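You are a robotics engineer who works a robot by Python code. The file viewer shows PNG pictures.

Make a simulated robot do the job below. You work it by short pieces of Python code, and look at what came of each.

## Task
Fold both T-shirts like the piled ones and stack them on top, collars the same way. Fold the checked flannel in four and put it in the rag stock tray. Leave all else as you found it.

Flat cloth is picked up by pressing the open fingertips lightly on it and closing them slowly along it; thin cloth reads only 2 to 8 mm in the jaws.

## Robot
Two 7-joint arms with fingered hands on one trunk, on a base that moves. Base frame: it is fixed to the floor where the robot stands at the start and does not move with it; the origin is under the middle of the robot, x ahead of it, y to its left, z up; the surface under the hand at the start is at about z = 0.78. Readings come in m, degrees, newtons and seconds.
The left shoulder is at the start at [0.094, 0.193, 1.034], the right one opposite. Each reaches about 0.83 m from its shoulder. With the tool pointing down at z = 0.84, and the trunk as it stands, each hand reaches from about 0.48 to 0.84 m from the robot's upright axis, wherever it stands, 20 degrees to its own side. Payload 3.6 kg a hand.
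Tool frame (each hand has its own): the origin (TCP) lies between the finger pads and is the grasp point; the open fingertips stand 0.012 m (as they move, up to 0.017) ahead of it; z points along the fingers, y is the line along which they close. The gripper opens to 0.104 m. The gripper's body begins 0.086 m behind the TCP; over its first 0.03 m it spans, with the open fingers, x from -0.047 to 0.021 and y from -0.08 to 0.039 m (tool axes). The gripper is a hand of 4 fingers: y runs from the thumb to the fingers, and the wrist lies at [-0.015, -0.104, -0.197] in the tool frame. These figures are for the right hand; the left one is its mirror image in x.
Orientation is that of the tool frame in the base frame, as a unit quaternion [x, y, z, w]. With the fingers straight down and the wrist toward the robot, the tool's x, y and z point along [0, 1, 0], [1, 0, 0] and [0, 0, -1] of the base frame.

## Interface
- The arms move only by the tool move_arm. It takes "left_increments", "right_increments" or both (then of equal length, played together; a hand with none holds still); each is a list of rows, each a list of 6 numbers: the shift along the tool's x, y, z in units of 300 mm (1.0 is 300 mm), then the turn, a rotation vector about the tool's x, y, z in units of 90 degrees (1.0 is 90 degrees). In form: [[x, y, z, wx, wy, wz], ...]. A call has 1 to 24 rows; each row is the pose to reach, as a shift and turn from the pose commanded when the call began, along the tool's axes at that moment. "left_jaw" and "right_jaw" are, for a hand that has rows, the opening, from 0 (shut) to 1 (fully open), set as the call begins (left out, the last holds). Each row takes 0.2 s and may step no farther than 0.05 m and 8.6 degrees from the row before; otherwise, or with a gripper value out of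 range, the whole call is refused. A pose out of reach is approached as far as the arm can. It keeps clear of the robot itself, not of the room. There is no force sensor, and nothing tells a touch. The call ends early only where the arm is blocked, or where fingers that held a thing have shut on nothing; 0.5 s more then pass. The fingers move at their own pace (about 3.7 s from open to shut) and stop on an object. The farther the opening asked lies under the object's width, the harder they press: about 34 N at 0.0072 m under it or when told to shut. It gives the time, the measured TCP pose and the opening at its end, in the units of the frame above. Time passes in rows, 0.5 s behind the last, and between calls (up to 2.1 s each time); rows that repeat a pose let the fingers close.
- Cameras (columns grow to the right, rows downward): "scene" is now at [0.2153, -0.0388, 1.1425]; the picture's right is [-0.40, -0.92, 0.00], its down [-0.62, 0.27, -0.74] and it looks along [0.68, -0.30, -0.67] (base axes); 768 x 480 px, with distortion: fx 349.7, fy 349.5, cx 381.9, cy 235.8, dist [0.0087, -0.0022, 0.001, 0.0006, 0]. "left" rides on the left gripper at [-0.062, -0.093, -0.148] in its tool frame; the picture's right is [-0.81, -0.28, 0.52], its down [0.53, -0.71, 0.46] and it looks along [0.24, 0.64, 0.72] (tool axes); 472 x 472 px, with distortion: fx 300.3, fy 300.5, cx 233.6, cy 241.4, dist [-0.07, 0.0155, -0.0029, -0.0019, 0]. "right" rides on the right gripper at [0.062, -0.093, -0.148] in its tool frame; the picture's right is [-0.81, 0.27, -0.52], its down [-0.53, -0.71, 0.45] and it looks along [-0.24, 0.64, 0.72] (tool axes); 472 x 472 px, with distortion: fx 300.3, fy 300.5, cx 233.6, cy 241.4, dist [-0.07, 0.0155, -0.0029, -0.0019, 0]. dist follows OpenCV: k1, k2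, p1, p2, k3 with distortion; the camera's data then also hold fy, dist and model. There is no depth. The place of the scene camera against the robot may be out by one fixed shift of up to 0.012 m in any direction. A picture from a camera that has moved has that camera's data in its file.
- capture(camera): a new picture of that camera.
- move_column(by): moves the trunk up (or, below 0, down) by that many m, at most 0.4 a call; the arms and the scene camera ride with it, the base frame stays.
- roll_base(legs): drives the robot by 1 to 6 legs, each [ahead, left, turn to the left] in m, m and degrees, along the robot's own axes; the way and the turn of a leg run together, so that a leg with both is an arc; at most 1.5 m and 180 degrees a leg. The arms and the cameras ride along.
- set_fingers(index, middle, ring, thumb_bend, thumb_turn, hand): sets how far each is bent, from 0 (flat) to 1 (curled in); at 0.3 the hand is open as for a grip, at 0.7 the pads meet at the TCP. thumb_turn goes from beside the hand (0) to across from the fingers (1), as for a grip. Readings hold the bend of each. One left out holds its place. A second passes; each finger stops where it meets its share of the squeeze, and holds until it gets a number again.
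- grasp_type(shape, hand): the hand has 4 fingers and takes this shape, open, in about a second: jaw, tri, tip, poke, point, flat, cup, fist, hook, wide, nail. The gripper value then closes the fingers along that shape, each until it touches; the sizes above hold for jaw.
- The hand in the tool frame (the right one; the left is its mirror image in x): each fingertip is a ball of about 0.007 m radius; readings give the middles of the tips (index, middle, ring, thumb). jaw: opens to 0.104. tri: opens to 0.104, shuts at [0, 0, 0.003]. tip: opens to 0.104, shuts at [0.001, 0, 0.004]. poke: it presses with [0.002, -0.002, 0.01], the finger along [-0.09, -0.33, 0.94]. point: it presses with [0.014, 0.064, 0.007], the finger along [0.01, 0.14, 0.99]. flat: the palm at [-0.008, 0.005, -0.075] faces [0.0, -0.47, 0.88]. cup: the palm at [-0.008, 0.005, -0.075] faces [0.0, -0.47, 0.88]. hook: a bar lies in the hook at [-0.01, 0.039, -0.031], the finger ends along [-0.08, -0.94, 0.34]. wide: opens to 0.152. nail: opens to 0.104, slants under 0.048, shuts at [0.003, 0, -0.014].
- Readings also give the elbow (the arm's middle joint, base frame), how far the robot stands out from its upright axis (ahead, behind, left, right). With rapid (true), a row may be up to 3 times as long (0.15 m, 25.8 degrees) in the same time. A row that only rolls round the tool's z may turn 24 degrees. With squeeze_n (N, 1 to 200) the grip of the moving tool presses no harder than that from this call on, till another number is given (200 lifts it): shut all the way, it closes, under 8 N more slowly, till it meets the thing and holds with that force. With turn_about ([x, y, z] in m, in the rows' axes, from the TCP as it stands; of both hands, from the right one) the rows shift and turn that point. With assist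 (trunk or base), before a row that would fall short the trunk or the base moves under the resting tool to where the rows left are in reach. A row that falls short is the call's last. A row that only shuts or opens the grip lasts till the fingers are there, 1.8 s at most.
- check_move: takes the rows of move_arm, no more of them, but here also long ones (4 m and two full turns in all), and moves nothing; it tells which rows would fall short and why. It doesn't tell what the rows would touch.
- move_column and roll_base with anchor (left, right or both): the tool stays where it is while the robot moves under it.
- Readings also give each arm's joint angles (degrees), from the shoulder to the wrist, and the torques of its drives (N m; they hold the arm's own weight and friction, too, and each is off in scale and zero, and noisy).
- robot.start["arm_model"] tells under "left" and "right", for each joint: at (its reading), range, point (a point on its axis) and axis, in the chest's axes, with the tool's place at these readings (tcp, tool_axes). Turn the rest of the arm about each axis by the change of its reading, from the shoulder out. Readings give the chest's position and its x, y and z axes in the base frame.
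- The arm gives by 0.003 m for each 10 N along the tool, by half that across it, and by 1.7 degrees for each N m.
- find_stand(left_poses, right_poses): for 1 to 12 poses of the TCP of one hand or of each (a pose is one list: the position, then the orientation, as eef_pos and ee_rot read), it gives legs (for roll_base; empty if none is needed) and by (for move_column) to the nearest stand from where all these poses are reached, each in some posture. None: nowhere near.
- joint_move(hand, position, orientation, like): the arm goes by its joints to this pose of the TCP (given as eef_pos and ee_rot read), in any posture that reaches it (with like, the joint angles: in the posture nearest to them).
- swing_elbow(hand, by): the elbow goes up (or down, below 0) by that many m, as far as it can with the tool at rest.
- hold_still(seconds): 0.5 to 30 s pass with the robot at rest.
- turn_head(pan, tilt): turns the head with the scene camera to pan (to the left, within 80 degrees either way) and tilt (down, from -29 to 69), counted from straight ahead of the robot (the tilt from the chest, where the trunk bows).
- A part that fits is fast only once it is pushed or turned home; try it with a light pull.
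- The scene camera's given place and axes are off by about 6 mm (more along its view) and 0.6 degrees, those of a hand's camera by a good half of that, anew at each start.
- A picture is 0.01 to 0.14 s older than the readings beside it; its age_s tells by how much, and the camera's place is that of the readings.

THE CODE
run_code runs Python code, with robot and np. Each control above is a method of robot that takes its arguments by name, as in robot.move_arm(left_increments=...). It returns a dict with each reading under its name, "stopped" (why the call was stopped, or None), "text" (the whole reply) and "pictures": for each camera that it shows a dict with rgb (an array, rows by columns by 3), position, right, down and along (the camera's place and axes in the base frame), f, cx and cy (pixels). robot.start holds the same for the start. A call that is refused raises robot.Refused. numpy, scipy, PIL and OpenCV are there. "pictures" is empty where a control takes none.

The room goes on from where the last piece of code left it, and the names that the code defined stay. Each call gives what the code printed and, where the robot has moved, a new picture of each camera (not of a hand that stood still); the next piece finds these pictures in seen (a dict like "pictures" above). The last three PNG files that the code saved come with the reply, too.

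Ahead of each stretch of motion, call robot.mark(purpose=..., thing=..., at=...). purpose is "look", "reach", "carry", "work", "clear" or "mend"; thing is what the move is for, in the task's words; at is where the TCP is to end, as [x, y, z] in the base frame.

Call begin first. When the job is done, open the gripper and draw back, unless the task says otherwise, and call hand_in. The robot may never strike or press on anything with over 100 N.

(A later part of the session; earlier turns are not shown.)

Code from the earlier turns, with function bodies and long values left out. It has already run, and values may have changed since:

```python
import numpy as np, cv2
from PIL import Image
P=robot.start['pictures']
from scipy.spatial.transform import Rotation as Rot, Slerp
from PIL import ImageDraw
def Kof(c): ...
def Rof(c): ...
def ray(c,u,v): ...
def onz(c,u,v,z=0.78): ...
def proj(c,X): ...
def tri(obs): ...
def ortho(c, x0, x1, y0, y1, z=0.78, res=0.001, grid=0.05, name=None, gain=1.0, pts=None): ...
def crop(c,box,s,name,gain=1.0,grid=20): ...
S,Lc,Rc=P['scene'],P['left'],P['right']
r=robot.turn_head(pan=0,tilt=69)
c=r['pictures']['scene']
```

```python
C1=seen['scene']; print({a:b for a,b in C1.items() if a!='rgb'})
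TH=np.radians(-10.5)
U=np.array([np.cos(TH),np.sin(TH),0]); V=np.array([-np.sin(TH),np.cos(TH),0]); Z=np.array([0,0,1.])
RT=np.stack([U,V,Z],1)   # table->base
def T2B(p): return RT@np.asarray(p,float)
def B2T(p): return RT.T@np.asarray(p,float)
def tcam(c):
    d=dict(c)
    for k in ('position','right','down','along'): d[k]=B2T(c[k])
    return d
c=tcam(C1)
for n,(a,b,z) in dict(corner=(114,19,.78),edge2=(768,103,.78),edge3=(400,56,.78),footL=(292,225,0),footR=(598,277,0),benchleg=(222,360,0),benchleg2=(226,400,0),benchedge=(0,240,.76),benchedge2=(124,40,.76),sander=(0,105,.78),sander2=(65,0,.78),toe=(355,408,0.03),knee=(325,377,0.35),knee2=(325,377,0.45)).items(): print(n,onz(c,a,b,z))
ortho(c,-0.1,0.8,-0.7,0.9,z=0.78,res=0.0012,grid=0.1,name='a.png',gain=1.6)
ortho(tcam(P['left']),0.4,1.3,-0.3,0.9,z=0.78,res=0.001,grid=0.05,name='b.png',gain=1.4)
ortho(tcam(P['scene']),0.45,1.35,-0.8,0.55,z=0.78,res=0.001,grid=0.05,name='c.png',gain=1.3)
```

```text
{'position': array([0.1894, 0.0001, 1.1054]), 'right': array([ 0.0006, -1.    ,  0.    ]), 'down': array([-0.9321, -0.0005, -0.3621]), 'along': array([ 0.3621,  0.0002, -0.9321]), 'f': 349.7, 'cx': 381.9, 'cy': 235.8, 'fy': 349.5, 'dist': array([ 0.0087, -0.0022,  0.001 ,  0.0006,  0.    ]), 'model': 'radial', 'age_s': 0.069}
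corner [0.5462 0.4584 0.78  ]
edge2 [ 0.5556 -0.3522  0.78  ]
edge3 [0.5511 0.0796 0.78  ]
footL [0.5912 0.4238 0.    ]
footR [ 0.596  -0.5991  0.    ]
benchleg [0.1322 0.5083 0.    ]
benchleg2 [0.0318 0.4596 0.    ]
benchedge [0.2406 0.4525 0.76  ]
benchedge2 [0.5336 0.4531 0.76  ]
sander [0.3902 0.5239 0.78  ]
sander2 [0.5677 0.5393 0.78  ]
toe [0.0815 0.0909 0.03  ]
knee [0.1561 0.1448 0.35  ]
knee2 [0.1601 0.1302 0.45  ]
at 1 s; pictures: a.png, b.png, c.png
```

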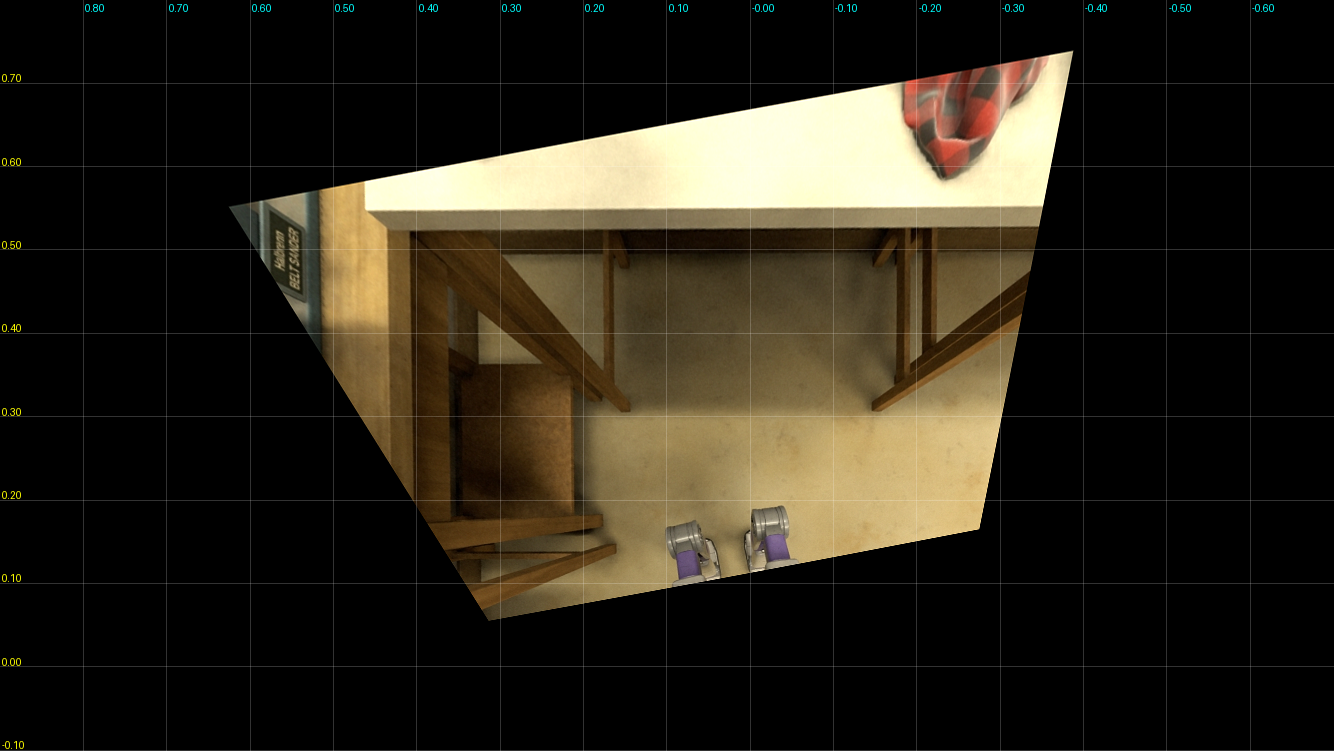

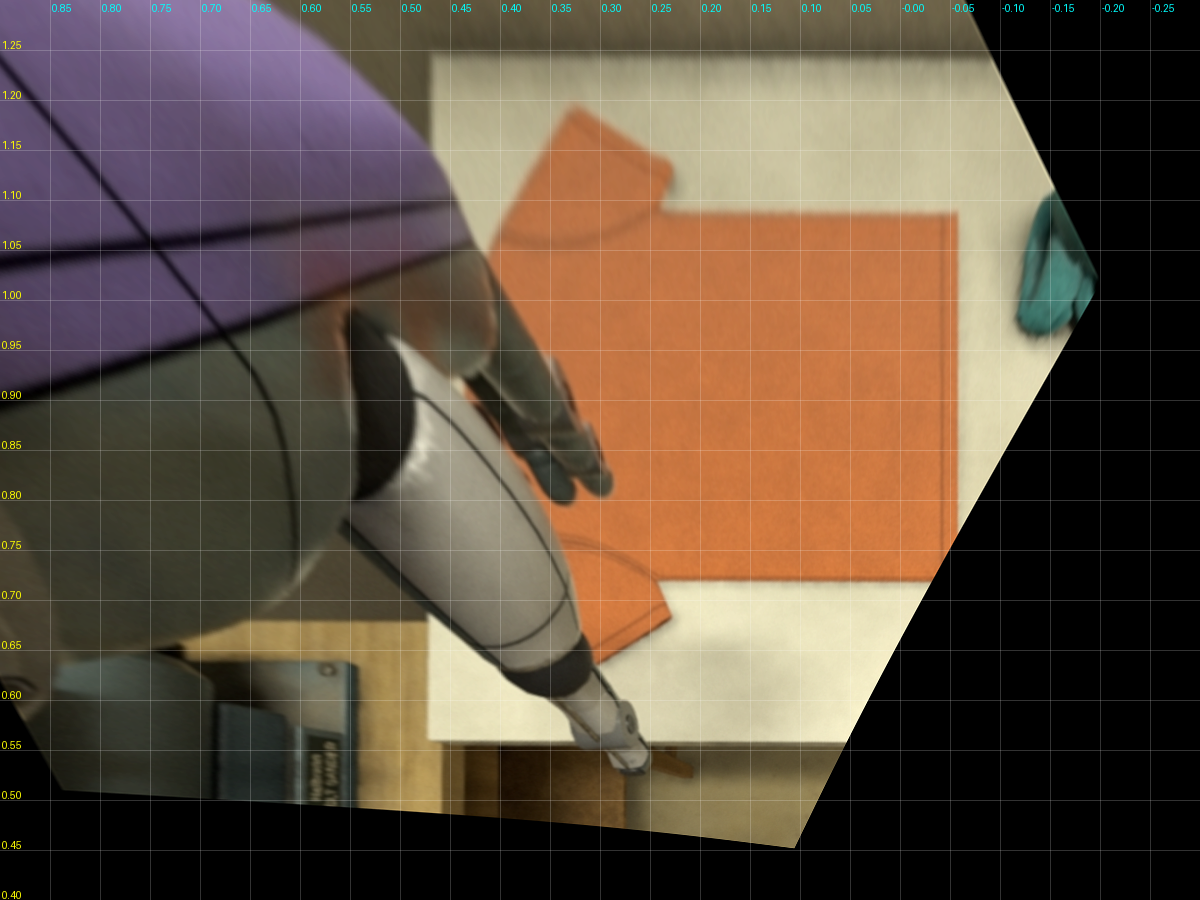

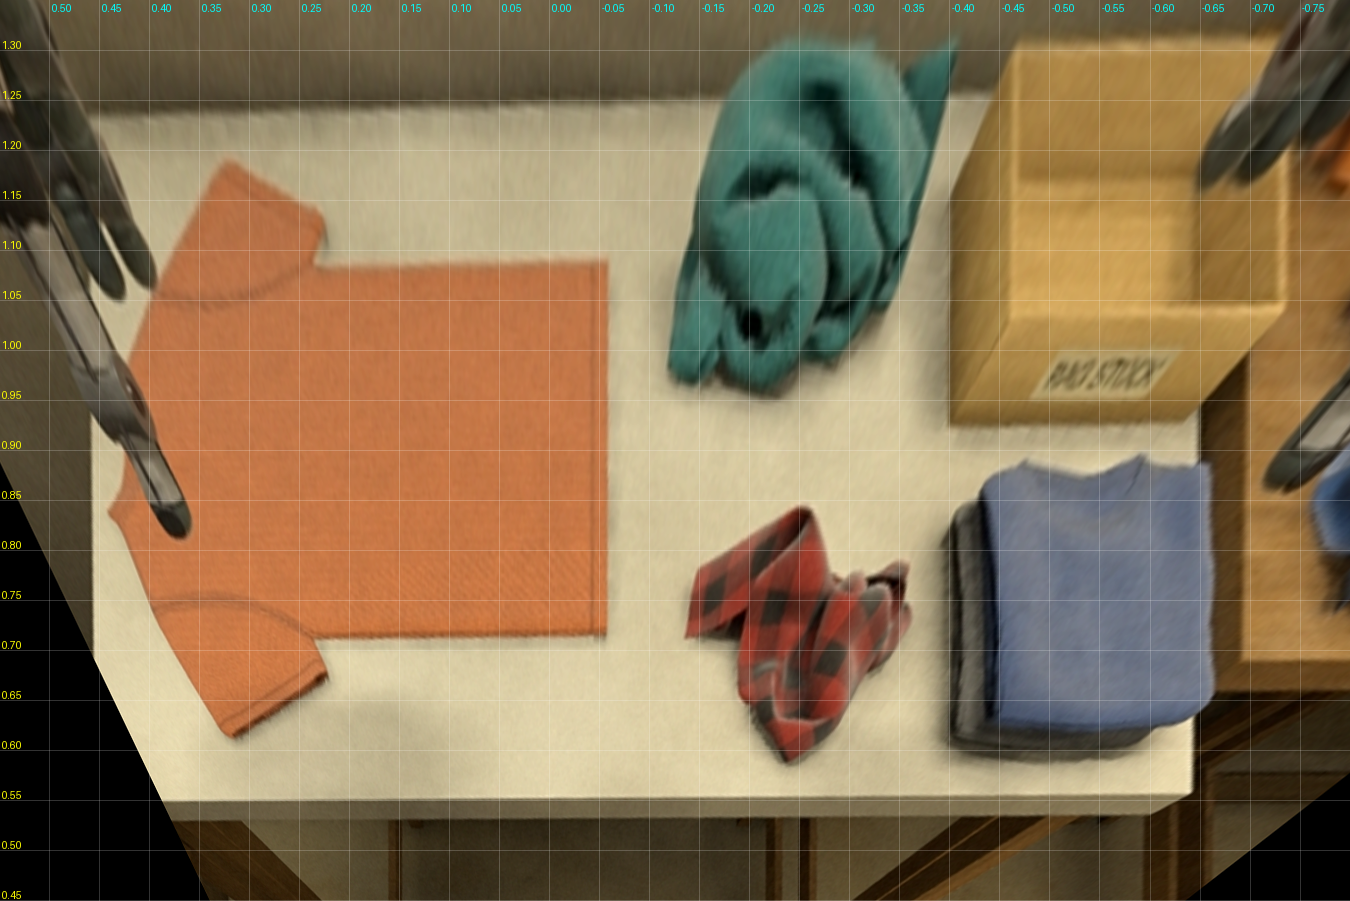

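```python
from scipy.optimize import least_squares
AM=robot.start['arm_model']
def _rod(a,t):
    K=np.array([[0,-a[2],a[1]],[a[2],0,-a[0]],[-a[1],a[0],0]]); return np.eye(3)+np.sin(t)*K+(1-np.cos(t))*K@K
MD={}
for h in AM:
    m=AM[h]; ax=np.array(m['axis']); ax/=np.linalg.norm(ax,axis=1)[:,None]
    MD[h]=dict(at=np.array(m['at']),rng=np.array(m['range']),pt=np.array(m['point']),ax=ax,tcp=np.array(m['tcp']),R=Rot.from_matrix(np.array(m['tool_axes']).T).as_matrix())
def fk(h,q):
    m=MD[h]; R=np.eye(3); t=np.zeros(3); pts=[]; axs=[]
    for i in range(7):
        pts.append(R@m['pt'][i]+t); axs.append(R@m['ax'][i])
        Ri=_rod(m['ax'][i],np.radians(q[i]-m['at'][i])); ti=m['pt'][i]-Ri@m['pt'][i]
        t=R@ti+t; R=R@Ri
    return R@m['tcp']+t,R@m['R'],np.array(pts),np.array(axs)
def ik(h,p,R,q0,it=60,margin=3):
    m=MD[h]; q=np.array(q0,float); lo=m['rng'][:,0]+margin; hi=m['rng'][:,1]-margin
    for k in range(it):
        P_,R_,pts,axs=fk(h,q)
        e=np.r_[p-P_,0.25*Rot.from_matrix(R@R_.T).as_rotvec()]
        if np.linalg.norm(e)<3e-4: break
        J=np.vstack([np.cross(axs,P_-pts).T,0.25*axs.T])
        free=np.ones(7,bool)
        for _ in range(3):
            Jf=J*free; dq=np.degrees(Jf.T@np.linalg.solve(Jf@Jf.T+3e-4*np.eye(6),e))
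            b=((q<=lo+1e-6)&(dq<0))|((q>=hi-1e-6)&(dq>0))
            if not b.any(): break
            free&=~b
        s=np.abs(dq).max()
        if s>15: dq*=15/s
        q=np.clip(q+dq,lo,hi)
    return q,np.linalg.norm(e),pts
def Rtool(yaw=0,pitch=0,roll=0):
    # fingers down, wrist toward robot; yaw: about up (left +); pitch: fingers lean ahead (+); roll: about tool y
    R0=np.array([[0,1,0],[1,0,0],[0,0,-1.]]).T
    return Rot.from_euler('z',yaw,degrees=True).as_matrix()@Rot.from_euler('y',-pitch,degrees=True).as_matrix()@Rot.from_euler('x',roll,degrees=True).as_matrix()@R0
CP=np.array(robot.start['chest position']); CR=np.array(robot.start['chest axes']).T
print(CR@fk('left',MD['left']['at'])[0]+CP, CR@fk('left',MD['left']['at'])[1])
def reachmap(h,R,cp,cr,z=0.79,xs=np.arange(0.9,0.19,-0.05),ys=np.arange(0.5,-0.36,-0.05)):
    print('     '+' '.join('%3d'%round(y*100) for y in ys))
    for x in xs:
        row=[]
        for y in ys:
            ok=False
            for q0 in (MD['left']['at'],[80,50,-40,90,60,-60,40],[60,90,-20,110,90,-60,30]):
                q,e,pts=ik(h,cr.T@(np.array([x,y,z])-cp),cr.T@R,q0,it=30)
                if e<1e-3: ok=True;break
            row.append('  #' if ok else '  .')
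        print('%.2f'%x,' '.join(row))
for yaw in (0,-45,-90):
    print('yaw',yaw); reachmap('left',Rtool(yaw),CP,CR)
```

```text
[0.5986 0.0858 0.98  ] [[ 0.0002  1.     -0.0004]
 [ 1.     -0.0002 -0.0003]
 [-0.0003 -0.0004 -1.    ]]
yaw 0
      50  45  40  35  30  25  20  15  10   5   0  -5 -10 -15 -20 -25 -30 -35
0.90   .   .   .   .   .   .   .   .   .   .   .   .   .   .   .   .   .   .
0.85   .   .   .   .   .   .   .   .   .   .   .   .   .   .   .   .   .   .
0.80   .   .   .   .   .   .   .   .   .   .   .   .   .   .   .   .   .   .
0.75   .   .   #   #   #   #   #   #   #   #   #   #   .   .   .   .   .   .
0.70   #   #   #   #   #   #   #   #   #   #   #   #   #   .   .   .   .   .
0.65   #   #   #   #   #   #   #   #   #   #   #   #   #   #   .   .   .   .
0.60   #   #   #   #   #   #   #   #   #   #   #   #   #   #   #   .   .   .
0.55   #   #   #   #   #   #   #   #   #   #   #   #   #   #   #   .   .   .
0.50   #   #   #   #   #   #   #   #   #   #   #   #   #   #   #   .   .   .
0.45   #   #   #   #   #   #   #   #   #   #   #   #   #   #   #   .   .   .
0.40   #   #   #   #   .   .   .   .   .   .   #   #   #   #   #   .   .   .
0.35   #   #   #   .   .   .   .   .   .   .   .   #   #   #   #   .   .   .
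0.30   #   #   .   .   .   .   .   .   .   .   .   .   #   #   .   .   .   .
0.25   #   #   .   .   .   .   .   .   .   .   .   .   #   .   .   .   .   .
0.20   #   #   .   .   .   .   .   .   .   .   .   .   .   .   .   .   .   .
yaw -45
      50  45  40  35  30  25  20  15  10   5   0  -5 -10 -15 -20 -25 -30 -35
0.90   .   .   .   .   .   .   .   .   .   .   .   .   .   .   .   .   .   .
0.85   .   .   .   .   .   .   .   .   .   .   .   .   .   .   .   .   .   .
0.80   .   .   .   .   .   .   .   .   .   .   .   .   .   .   .   .   .   .
0.75   .   .   .   .   .   .   #   #   #   #   .   .   .   .   .   .   .   .
0.70   .   .   .   #   #   #   #   #   #   #   #   #   #   #   .   .   .   .
0.65   .   #   #   #   #   #   #   #   #   #   #   #   #   #   #   .   .   .
0.60   #   #   #   #   #   #   #   #   #   #   #   #   #   #   #   #   .   .
0.55   #   #   #   #   #   #   #   #   #   #   #   #   #   #   #   #   .   .
0.50   #   #   #   #   #   #   #   #   #   #   #   #   #   #   #   #   #   .
0.45   #   #   #   #   #   #   #   #   #   #   #   #   #   #   #   #   #   .
0.40   #   #   #   #   #   #   #   .   .   .   #   #   #   #   #   #   #   .
0.35   #   #   #   #   #   .   .   .   .   .   .   .   #   #   #   #   #   .
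0.30   #   #   #   #   .   .   .   .   .   .   .   .   #   #   #   #   .   .
0.25   #   #   #   #   .   .   .   .   .   .   .   .   .   #   #   #   .   .
0.20   #   #   #   .   .   .   .   .   .   .   .   .   .   #   #   .   .   .
yaw -90
      50  45  40  35  30  25  20  15  10   5   0  -5 -10 -15 -20 -25 -30 -35
0.90   .   .   .   .   .   .   .   .   .   .   .   .   .   .   .   .   .   .
0.85   .   .   .   .   .   .   .   .   .   .   .   .   .   .   .   .   .   .
0.80   .   .   .   .   .   .   .   .   .   .   .   .   .   .   .   .   .   .
0.75   .   .   .   .   .   .   .   .   .   .   .   .   .   .   .   .   .   .
0.70   .   .   .   .   .   .   .   .   .   .   .   .   .   .   .   .   .   .
0.65   .   .   .   .   .   #   #   #   #   #   #   #   #   .   .   .   .   .
0.60   .   .   .   #   #   #   #   #   #   #   #   #   #   #   #   .   .   .
0.55   .   #   #   #   #   #   #   #   #   #   #   #   #   #   #   #   .   .
0.50   #   #   #   #   #   #   #   #   #   #   #   #   #   #   #   #   #   .
0.45   #   #   #   #   #   #   #   #   #   #   #   #   #   #   #   #   #   .
0.40   #   #   #   #   #   #   #   #   #   #   #   #   #   #   #   #   #   .
0.35   #   #   #   #   #   #   #   #   #   #   #   #   #   #   #   #   #   .
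0.30   #   #   #   #   #   #   .   .   .   .   .   #   #   #   #   #   #   .
0.25   #   #   #   #   #   .   .   .   .   .   .   .   #   #   #   #   #   .
0.20   #   #   #   #   .   .   .   .   .   .   .   .   .   #   #   #   .   .
at 1 s; pictures: none, as the robot has not moved
```

```python
robot.mark(purpose="look",thing="belt sander beside the left elbow, and the orange T-shirt's collar",at=list(robot.start['left_eef_pos']))
r=robot.turn_head(pan=35,tilt=45)
print(r['head pan, tilt'])
```

```text
[35.0, 45.0]
at 3 s; pictures: scene
```

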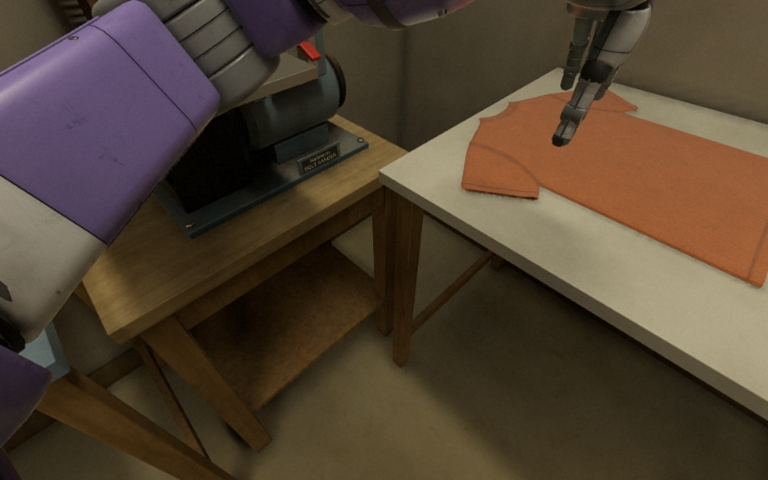

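```python
C2=seen['scene']; c=tcam(C2); print(c['position'])
crop(C2,(40,0,400,260),4,'a.png',1.8)
crop(C2,(440,60,768,300),4,'b.png',1.4)
# bench height from sander base corner seen from left camera and head
cl=tcam(P['left'])
print('base corner',tri([(c,368,143),(cl,113,370)]))
print('table corner',tri([(c,379.5,171),(cl,144,411),(tcam(C1),114,19)]))
print('far corner',tri([(c,558,68),(cl,157,131)]))
for z in (0.75,0.78):
    print(z,[onz(c,a,b,z) for a,b in ((192,236),(368,145),(110,336),(408,152))])
for name,(a,b) in dict(tablet=(318,68),red=(318,58),redtop=(302,42),motor=(344,90),knob=(70,40)).items():
    d=ray(c,a,b);o=c['position']
    print(name,[ (o+d*(v-o[1])/d[1]).round(3).tolist() for v in (0.55,0.6,0.7)])
```

```text
[0.1908 0.0902 1.1383]
base corner (array([0.6528, 0.6021, 0.7366]), [0.0024, 0.0024])
table corner (array([0.5634, 0.4782, 0.7681]), [0.0021, 0.0028, 0.003])
far corner (array([1.2528, 0.4722, 0.779 ]), [0.0021, 0.0021])
0.75 [array([0.2508, 0.576 , 0.75  ]), array([0.6338, 0.5828, 0.75  ]), array([0.1065, 0.4767, 0.75  ]), array([0.6738, 0.5045, 0.75  ])]
0.78 [array([0.2462, 0.5385, 0.78  ]), array([0.5995, 0.5447, 0.78  ]), array([0.113 , 0.4468, 0.78  ]), array([0.6365, 0.4725, 0.78  ])]
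tablet [[0.508, 0.55, 0.945], [0.543, 0.6, 0.924], [0.612, 0.7, 0.882]]
red [[0.51, 0.55, 0.959], [0.545, 0.6, 0.939], [0.615, 0.7, 0.9]]
redtop [[0.487, 0.55, 0.985], [0.519, 0.6, 0.968], [0.584, 0.7, 0.935]]
motor [[0.555, 0.55, 0.899], [0.594, 0.6, 0.873], [0.673, 0.7, 0.821]]
knob [[0.236, 0.55, 1.037], [0.241, 0.6, 1.026], [0.251, 0.7, 1.003]]
at 3 s; pictures: a.png, b.png
```

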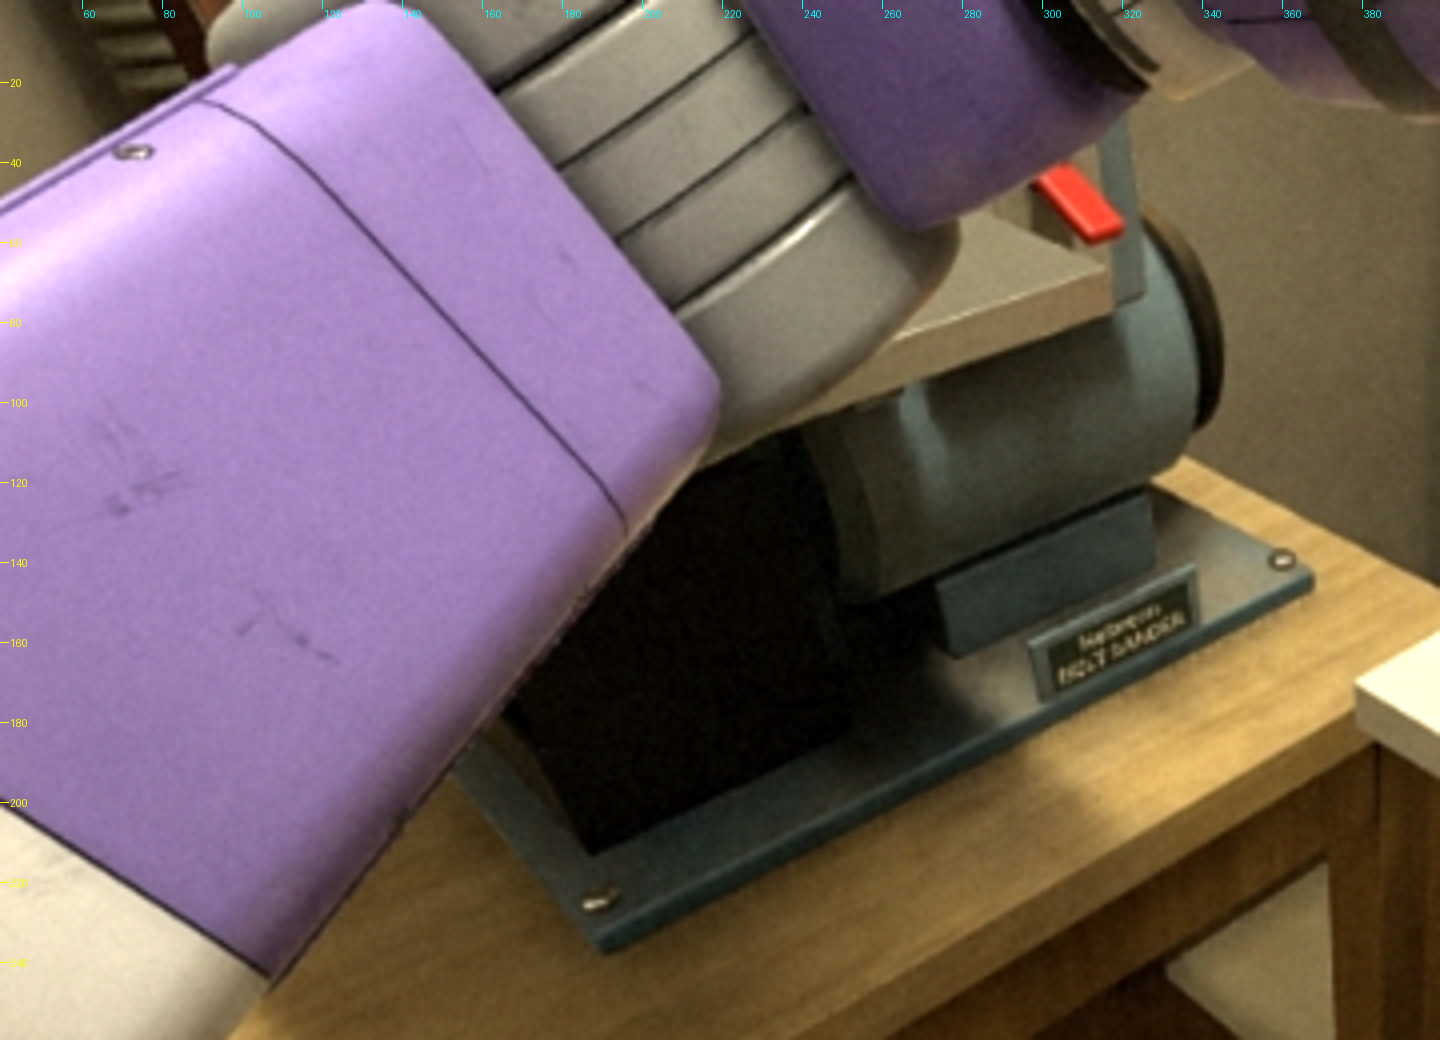

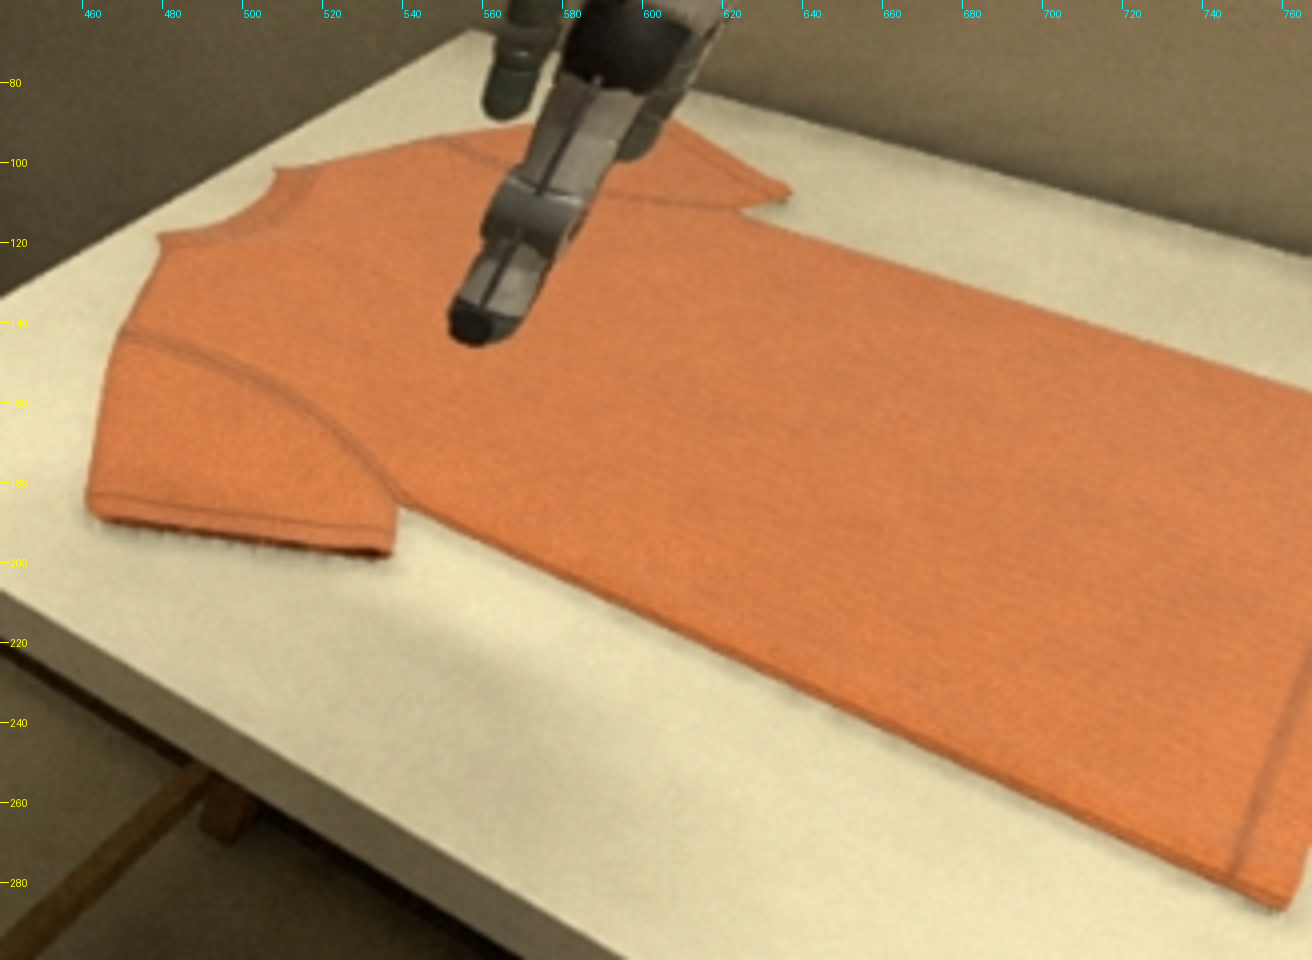

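```python
ST={'r':r}
CMD={}
def meas(r,h): return B2T(r[h+'_eef_pos']), RT.T@Rot.from_quat(r[h+'_ee_rot']).as_matrix()
def sync(r):
    ST['r']=r
    for h in ('left','right'): CMD[h]=meas(r,h)
sync(r)
def Rt(yaw=0,lean=0,pitch=0):
    # table frame. lean: about the closing axis (tool y); pitch: about tool x (fingers lean along +tool y)
    R0=np.array([[0,1,0],[1,0,0],[0,0,-1.]]).T
    return Rot.from_euler('z',yaw,degrees=True).as_matrix()@R0@Rot.from_euler('x',-pitch,degrees=True).as_matrix()@Rot.from_euler('y',lean,degrees=True).as_matrix()
def Rw(yaw=0,fwd=0,left=0):
    # yaw first, then tilt in table axes: fingers point ahead by fwd, to the left by left
    return Rot.from_rotvec([np.radians(left),-np.radians(fwd),0]).as_matrix()@Rt(yaw)
def rows_of(poses,ref):
    p0,R0=ref
    return [list(np.r_[R0.T@(np.asarray(p)-p0)/0.3, Rot.from_matrix(R0.T@R).as_rotvec()/(np.pi/2)]) for p,R in poses]
def status(r=None):
    r=r or ST['r']
    b=r['robot x, y, heading']
    print('t',r['time_s'],'stopped',r['stopped'],'base',B2T([b[0],b[1],0])[:2],round(b[2]-np.degrees(TH),1),'chest z',r['chest position'][2])
    for h in ('left','right'):
        p,R=meas(r,h)
        print(h,p,'err',(p-CMD[h][0]).round(4),'ang',round(np.degrees(Rot.from_matrix(R@CMD[h][1].T).magnitude()),1),'gap',r[h+'_finger_gap'],'elbow',B2T(r[h+'_elbow']).round(2),'q',r[h+'_joint angles'])
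def chk(h,poses,base=None):
    # base=(u,v,heading) to test as if standing there
    if base is not None:
        b=ST['r']['robot x, y, heading']; b0=B2T([b[0],b[1],0]); Rz=Rot.from_euler('z',b[2]-np.degrees(TH)-base[2],degrees=True).as_matrix()
        poses=[(b0+Rz@(np.asarray(p)-np.array([base[0],base[1],0])),Rz@R) for p,R in poses]
    try:
        o=robot.check_move(**{h+'_increments':rows_of(poses,CMD[h])}); return o['text']
    except robot.Refused as e: return 'REFUSED '+str(e)
base=(0.26,0.06,0)
print(chk('left',[([0.63,0.30,0.86],Rw(-70)),([0.63,0.30,0.793],Rw(-70)),([0.7,0.30,0.90],Rw(-70)),([0.8,0.30,0.94],Rw(-70)),([0.9,0.30,0.90],Rw(-70)),([0.95,0.30,0.81],Rw(-70))],base))
print(chk('right',[([0.73,-0.03,0.86],Rw(80)),([0.73,-0.03,0.793],Rw(90,10)),([0.8,-0.03,0.86],Rw(90)),([0.86,-0.03,0.81],Rw(90,-15))],base))
```

```text
every row is in reach
left fingertips at the last pose, as now bent (base frame): [[0.702, 0.186, 0.807], [0.718, 0.191, 0.806], [0.735, 0.196, 0.81], [0.668, 0.298, 0.808]]
right hand would fall short: row 4 (row 4: joint 2 at its end (1 is at the shoulder); short by 0.032 m and 6.0 degrees; another posture of the arm reaches the last pose; with assist the robot looks for a place from which the rows are in reach)
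right fingertips at the last pose, as now bent (base frame): [[0.591, -0.03, 0.808], [0.607, -0.029, 0.803], [0.624, -0.029, 0.802], [0.597, -0.147, 0.808]]
at 3 s; pictures: scene
```

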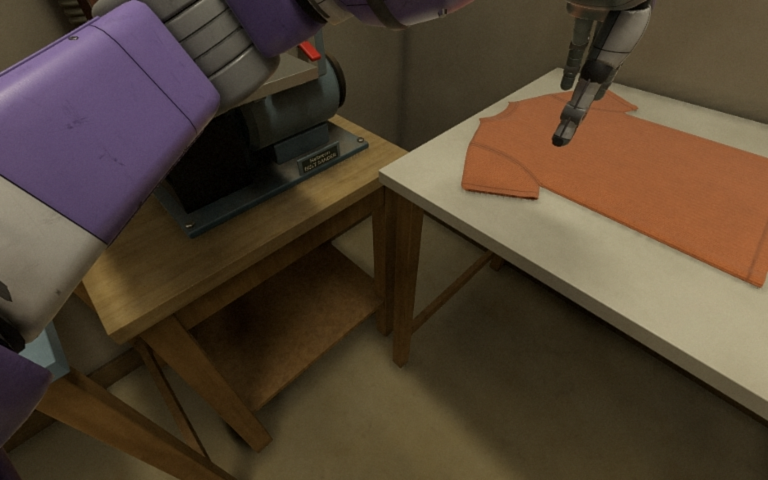

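```python
print(fk('right',MD['left']['at'])[:2])
def basepose(r=None):
    b=(r or ST['r'])['robot x, y, heading']; p=B2T([b[0],b[1],0]); return np.array([p[0],p[1],b[2]-np.degrees(TH)])
def leg_to(u,v,hd=0):
    b=basepose(); d=np.array([u-b[0],v-b[1]]); t=hd-b[2]; a=-np.radians(b[2]+t/2)
    k=1.0 if abs(t)<1e-3 else np.radians(t/2)/np.sin(np.radians(t/2))
    return [float(k*(np.cos(a)*d[0]-np.sin(a)*d[1])),float(k*(np.sin(a)*d[0]+np.cos(a)*d[1])),float(t)]
def mark(purpose,thing,at): robot.mark(purpose=purpose,thing=thing,at=[float(x) for x in T2B(at)])
def drive(u,v,hd=0,**k):
    r=robot.roll_base(legs=[leg_to(u,v,hd)],**k); sync(r); status(r); return r
mark("reach","orange T-shirt",[0.86,0.146,0.98])
r=drive(0.26,0.06,0)
r=robot.turn_head(pan=8,tilt=48); sync(r)
```

```text
(array([ 0.4597, -0.0857,  0.2542]), array([[-0.0005,  0.8077,  0.5897],
       [ 1.    ,  0.0003,  0.0004],
       [ 0.0001,  0.5897, -0.8077]]))
t 5.0 stopped None base [0.2599 0.0576] -0.6 chest z 1.0459
left [0.8589 0.1366 0.9798] err [0. 0. 0.] ang 0.0 gap 0.1038 elbow [0.63 0.39 1.06] q [129.4, 32.1, -67.8, 98.8, 62.6, -96.4, 59.5]
right [ 0.7338 -0.3053  1.0104] err [0. 0. 0.] ang 0.0 gap 0.1038 elbow [ 0.35 -0.41  1.2 ] q [45.0, 120.2, 3.9, 114.3, 106.3, -55.7, 28.0]
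at 6 s; pictures: scene, right, left
```

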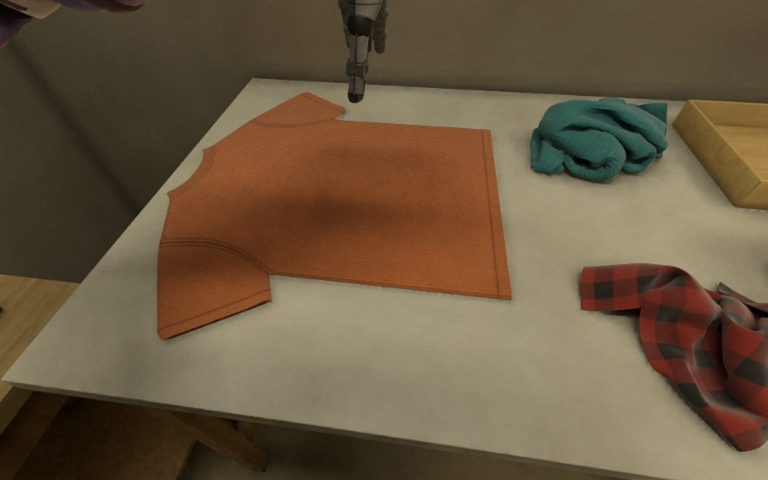

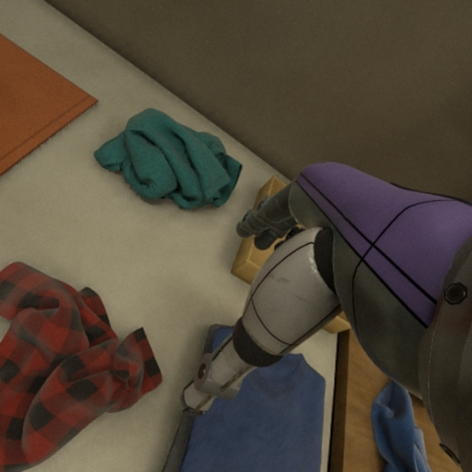

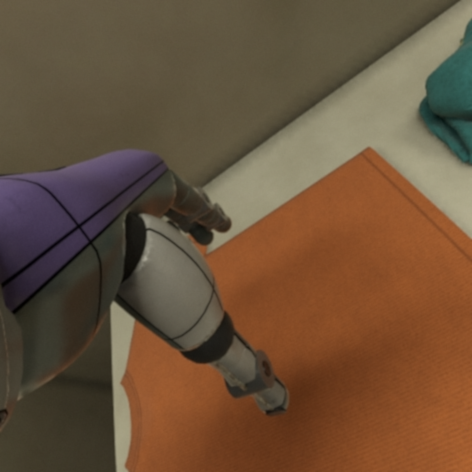

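```python
P2=dict(seen)
from scipy.spatial import cKDTree
from scipy import ndimage as ndi
def orange_contour(c):
    a=cv2.GaussianBlur(c['rgb'].astype(np.float32),(0,0),0.7)
    s=a.sum(2)+1e-3; f=(a[...,0]-a[...,1])/s   # redness
    up=4; F=cv2.resize(f,None,fx=up,fy=up,interpolation=cv2.INTER_LINEAR)
    m=(F>0.125).astype(np.uint8)
    n,lab,stt,_=cv2.connectedComponentsWithStats(m)
    best=None
    for i in range(1,n):
        if stt[i,4]<3000*16/4: continue
        mm=cv2.resize((lab==i).astype(np.uint8),a.shape[1::-1],interpolation=cv2.INTER_NEAREST)>0
        col=a[mm].mean(0)
        if col[0]>1.6*col[1] and col[1]>1.4*col[2] and (best is None or stt[i,4]>stt[best,4]): best=i
    if best is None: return np.zeros((0,2))
    cs,_=cv2.findContours((lab==best).astype(np.uint8),cv2.RETR_EXTERNAL,cv2.CHAIN_APPROX_NONE)
    p=(max(cs,key=len)[:,0,:]+0.5)/up-0.5
    mx=ndi.maximum_filter(a[...,1],7)
    ok=[(3<x<a.shape[1]-4 and 3<y<a.shape[0]-4 and mx[int(y),int(x)]>95) for x,y in p]
    return p[np.array(ok)]
views=[('scene',P2['scene']),('scene',P['scene']),('scene',C2),('left',P['left']),('left',P2['left']),('right',P['right']),('right',P2['right'])]
cons=[orange_contour(c) for _,c in views]
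print([len(x) for x in cons])
CAL={k:np.zeros(6) for k in ('scene','left','right')}
def fix(c,x):
    d=tcam(c); R=Rof(d)
    d['position']=np.array(d['position'])+R.T@x[:3]
    R2=Rot.from_rotvec(x[3:]).as_matrix()@R
    d['right'],d['down'],d['along']=R2; return d
def backp(c,uv,z):
    p=cv2.undistortPoints(np.asarray(uv,float).reshape(-1,1,2),Kof(c),np.array(c['dist'],float))[:,0]
    d=np.c_[p,np.ones(len(p))]@Rof(c); o=np.array(c['position']); return o+d*((z-o[2])/d[:,2])[:,None]
pt_obs={'nl':[('left',P['left'],144,411),('scene',C1,113.5,18.5),('scene',C2,379.5,171),('scene',P2['scene'],2,378.5)],
        'fl':[('left',P['left'],157,131),('scene',C2,557.5,67.5),('scene',P2['scene'],252,77.5)]}
idx={'scene':0,'left':6,'right':12}
def res(x):
    z=x[18]; out=[]
    ref=backp(fix(views[0][1],x[0:6]),cons[0],z+0.003)[:,:2]; t=cKDTree(ref)
    tang=np.roll(ref,-6,0)-np.roll(ref,6,0); nrm=np.c_[-tang[:,1],tang[:,0]]; nrm/=np.linalg.norm(nrm,axis=1)[:,None]+1e-9
    for (k,c),p in zip(views[1:],cons[1:]):
        q=backp(fix(c,x[idx[k]:idx[k]+6]),p[::25],z+0.003)[:,:2]; d,i=t.query(q)
        out.append(np.sum((q-ref[i])*nrm[i],1)/0.003)
    for n,ob in pt_obs.items():
        q=np.array([backp(fix(c,x[idx[k]:idx[k]+6]),[[a,b]],z)[0,:2] for k,c,a,b in ob]); out.append(((q-q.mean(0))/0.0015).ravel())
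    sig=np.r_[[0.005]*3,[0.008]*3,[0.003]*3,[0.005]*3,[0.003]*3,[0.005]*3]
    out.append(x[:18]/sig); return np.concatenate(out)
x0=np.r_[np.zeros(18),0.78]
s=least_squares(res,x0,loss='soft_l1',x_scale=0.005,diff_step=None)
print(s.x[:6],s.x[6:12],s.x[12:18],s.x[18],np.abs(res(x0)).mean(),np.abs(s.fun).mean())
print('sd',np.sqrt(np.diag(np.linalg.inv(s.jac.T@s.jac)))[[0,1,2,18]])
for k in idx: CAL[k]=s.x[idx[k]:idx[k]+6]
ZT=s.x[18]
def cam(k,src=None): return fix((src or seen)[k],CAL[k])
ortho(cam('scene',P2),0.5,1.3,-0.45,0.55,z=ZT+0.003,res=0.0008,name='a.png',gain=1.4)
ortho(cam('right',P2),0.5,1.3,-0.75,0.05,z=ZT+0.02,res=0.0008,name='b.png',gain=1.5)
```

```text
[4166, 2950, 2694, 2774, 1785, 1298, 749]
[ 0.0012 -0.0008 -0.0034  0.0091  0.007  -0.0023] [ 0.0037  0.0116 -0.0026 -0.0015  0.0016  0.0089] [-0.0012  0.0087 -0.0072 -0.0019 -0.0004  0.0007] 0.7780497766926611 1.8178304912920598 0.7597175213297375
sd [0.0011 0.0024 0.0021 0.0028]
at 6 s; pictures: a.png, b.png
```

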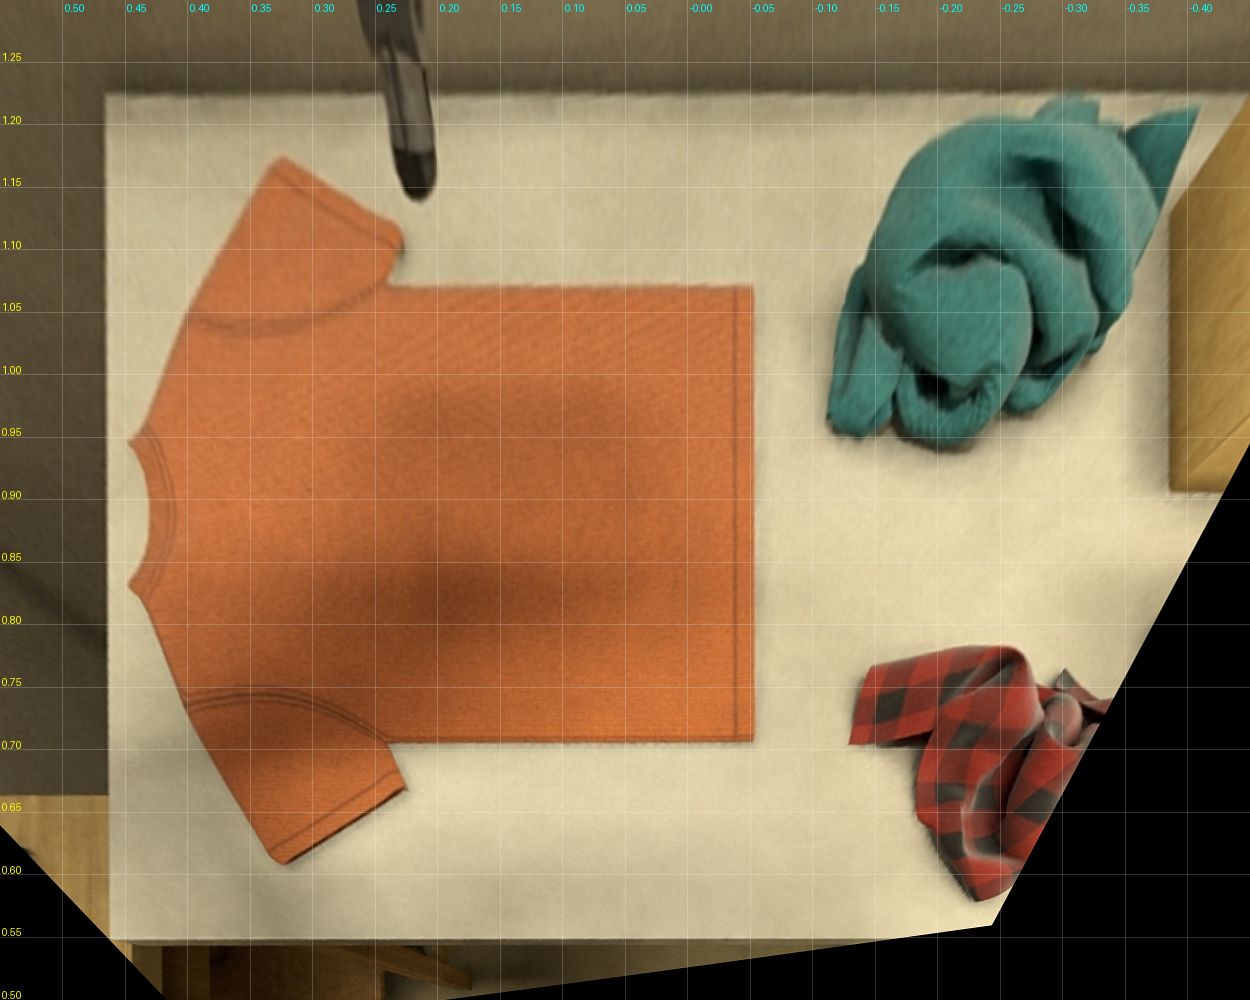

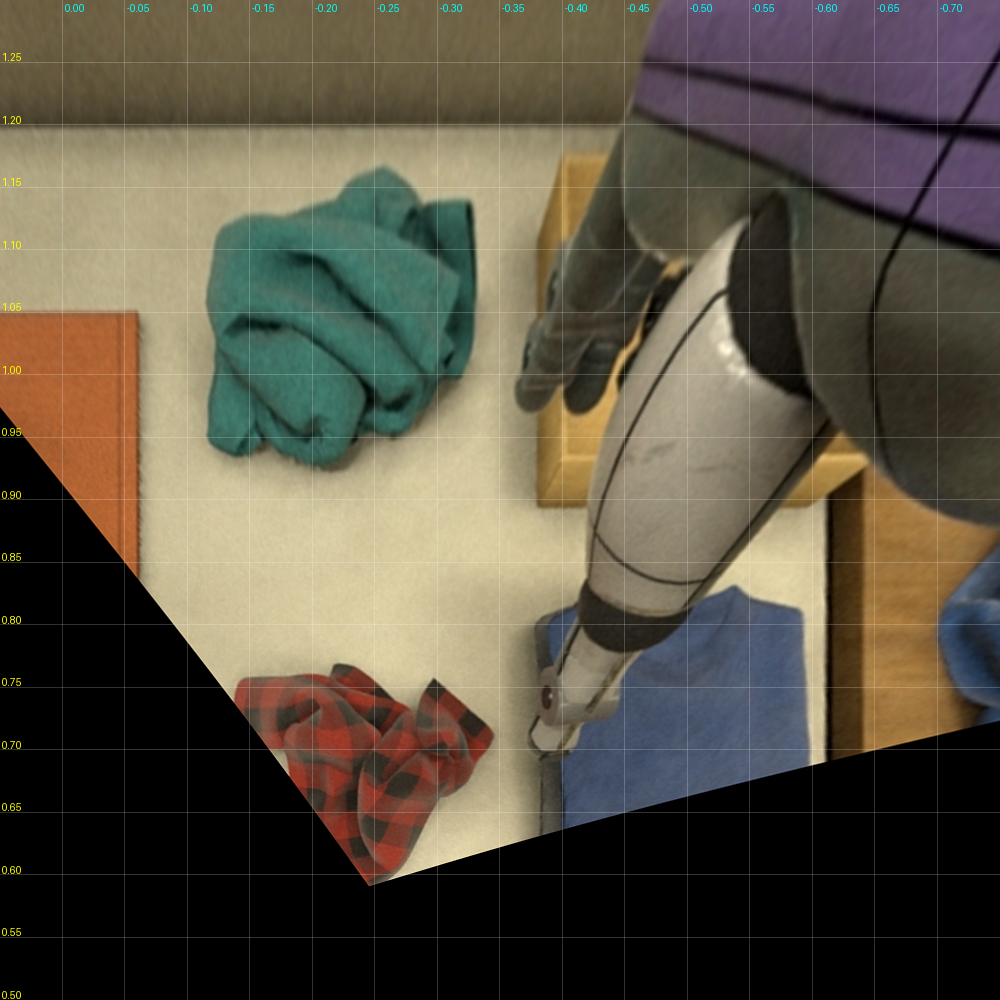

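```python
from scipy.interpolate import CubicSpline, PchipInterpolator
def chest(r=None):
    r=r or ST['r']; return B2T(r['chest position']), RT.T@np.array(r['chest axes']).T
def ikT(h,p,R,q0=None,ch=None):
    cp,cr=ch or chest(); q0=ST['r'][h+'_joint angles'] if q0 is None else q0
    q,e,pts=ik(h,cr.T@(np.asarray(p,float)-cp),cr.T@R,q0); return q,e,cr@pts[3]+cp
def smooth(t): return t*t*(3-2*t)
def path(h,wps,n,ease=True,start=None):
    # wps: list of (p,R); spline through them from the commanded pose, n rows
    W=[start or CMD[h]]+[(np.asarray(p,float),R) for p,R in wps]
    d=[max(np.linalg.norm(b[0]-a[0]),0.3*Rot.from_matrix(b[1]@a[1].T).magnitude(),1e-4) for a,b in zip(W,W[1:])]
    s=np.r_[0,np.cumsum(d)]/sum(d)
    f=PchipInterpolator(s,np.array([w[0] for w in W])); sl=Slerp(s,Rot.from_matrix([w[1] for w in W]))
    t=np.arange(1,n+1)/n
    if ease: t=0.35*t+0.65*smooth(t)
    t=np.clip(t,0,s[-1])
    return [(f(x),sl(x).as_matrix()) for x in t]
def run(L=None,R=None,lj=None,rj=None,quiet=False,**k):
    a=dict(k)
    if L is not None: a['left_increments']=rows_of(L,CMD['left'])
    if R is not None: a['right_increments']=rows_of(R,CMD['right'])
    if lj is not None: a['left_jaw']=float(lj)
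    if rj is not None: a['right_jaw']=float(rj)
    r=robot.move_arm(**a); ST['r']=r
    for h,Q in (('left',L),('right',R)):
        if Q is None: continue
        CMD[h]=(np.array(Q[-1][0],float),Q[-1][1])
        if r['stopped'] or np.linalg.norm(meas(r,h)[0]-CMD[h][0])>0.015:
            print('!!',h,'short by',meas(r,h)[0]-CMD[h][0],r['stopped']); CMD[h]=meas(r,h)
    if not quiet: status(r)
    return r
def ok2(L=None,R=None):
    a={}
    if L is not None: a['left_increments']=rows_of(L,CMD['left'])
    if R is not None: a['right_increments']=rows_of(R,CMD['right'])
    t=robot.check_move(**a)['text']; g=t.startswith('every row is in reach')
    if not g: print(t)
    return g
def tips(h,r=None):
    r=r or ST['r']; p,R=meas(r,h); return np.array(r[h+'_fingertips'])@R.T+p
def jmove(h,p,R,like=None):
    a=dict(hand=h,position=list(T2B(p)),orientation=list(Rot.from_matrix(RT@R).as_quat()))
    if like is not None: a['like']=[float(x) for x in like]
    r=robot.joint_move(**a); ST['r']=r; CMD[h]=(np.array(p,float),R); status(r); return r
pR=[0.723,-0.02,0.90]
q,e,el=ikT('right',pR,Rw(85),MD['left']['at']); print(q,e,el)
for p,R in (([0.723,-0.0135,0.795],Rw(90)),([0.78,0,0.86],Rw(90)),([0.84,0,0.81],Rw(90,-15))):
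    q2,e,el=ikT('right',p,R,q); print(q2,e,el)
mark("reach","orange T-shirt, near hem corner",pR)
r=jmove('right',pR,Rw(85),q)
mark("reach","orange T-shirt, near cuff and hem corner",[0.642,0.299,0.835])
Lp=path('left',[([0.72,0.25,0.92],Rw(-35)),([0.642,0.299,0.835],Rw(-59))],12)
Rp=path('right',[([0.723,-0.0135,0.835],Rw(90))],12)
if ok2(Lp,Rp): r=run(Lp,Rp,0.43,0.43)
print(r['left_fingertips'],r['right_fingertips'],r['left_bend'])
```

```text
[112.1419  46.7603 -60.1443 112.4536 102.0683 -77.1632 -21.5294] 1.1851957261216855e-05 [ 0.5787 -0.3493  0.992 ]
[100.6884  46.3081 -65.4521 110.8562  94.9716 -69.3741 -32.8077] 5.533453953115632e-06 [ 0.5671 -0.3465  0.9441]
[110.2726  37.5103 -63.2422  96.1057 100.3402 -77.517  -35.5797] 0.0002828577117946347 [ 0.6072 -0.3088  0.9747]
[111.7322  21.2352 -66.413   56.6817 107.1701 -88.2047 -52.2415] 0.00014428582537132035 [ 0.6449 -0.2279  0.9706]
t 9.1 stopped None base [0.2602 0.0577] -0.6 chest z 1.0457
left [0.859  0.1365 0.98  ] err [-0.0001 -0.0002  0.    ] ang 0.0 gap 0.1038 elbow [0.63 0.39 1.06] q [129.4, 32.1, -67.8, 98.8, 62.6, -96.4, 59.5]
right [ 0.7229 -0.0199  0.9003] err [-0.0001  0.0001  0.0003] ang 0.3 gap 0.1038 elbow [ 0.58 -0.35  0.98] q [110.2, 45.9, -57.5, 112.5, 101.1, -78.8, -21.4]
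!! left short by [ 0.0918 -0.062   0.0949] stopped in row 8 (left hand): the arm was blocked; the commanded pose is now the measured one
!! right short by [ 0.001  -0.0034  0.0294] stopped in row 8 (left hand): the arm was blocked; the commanded pose is now the measured one
t 11.1 stopped stopped in row 8 (left hand): the arm was blocked; the commanded pose is now the measured one base [0.2578 0.0568] -0.6 chest z 1.0464
left [0.7338 0.237  0.9299] err [0. 0. 0.] ang 0.0 gap 0.0435 elbow [0.5  0.53 1.02] q [114.7, 68.5, -57.1, 128.7, 82.6, -76.7, 27.9]
right [ 0.724  -0.0169  0.8644] err [0. 0. 0.] ang 0.0 gap 0.0444 elbow [ 0.58 -0.34  0.97] q [105.9, 45.4, -59.0, 112.1, 98.6, -76.9, -25.6]
[[-0.0063, 0.0297, 0.0034], [0.0116, 0.0292, 0.0037], [0.0266, 0.0299, 0.0001], [0.0008, -0.0293, 0.0027]] [[0.0053, 0.0294, 0.0038], [-0.0113, 0.0287, 0.0039], [-0.026, 0.0305, 0.0001], [-0.0002, -0.0303, 0.0032]] [0.53, 0.53, 0.53, 0.53, 1.0]
at 11 s; pictures: scene, right, left
```

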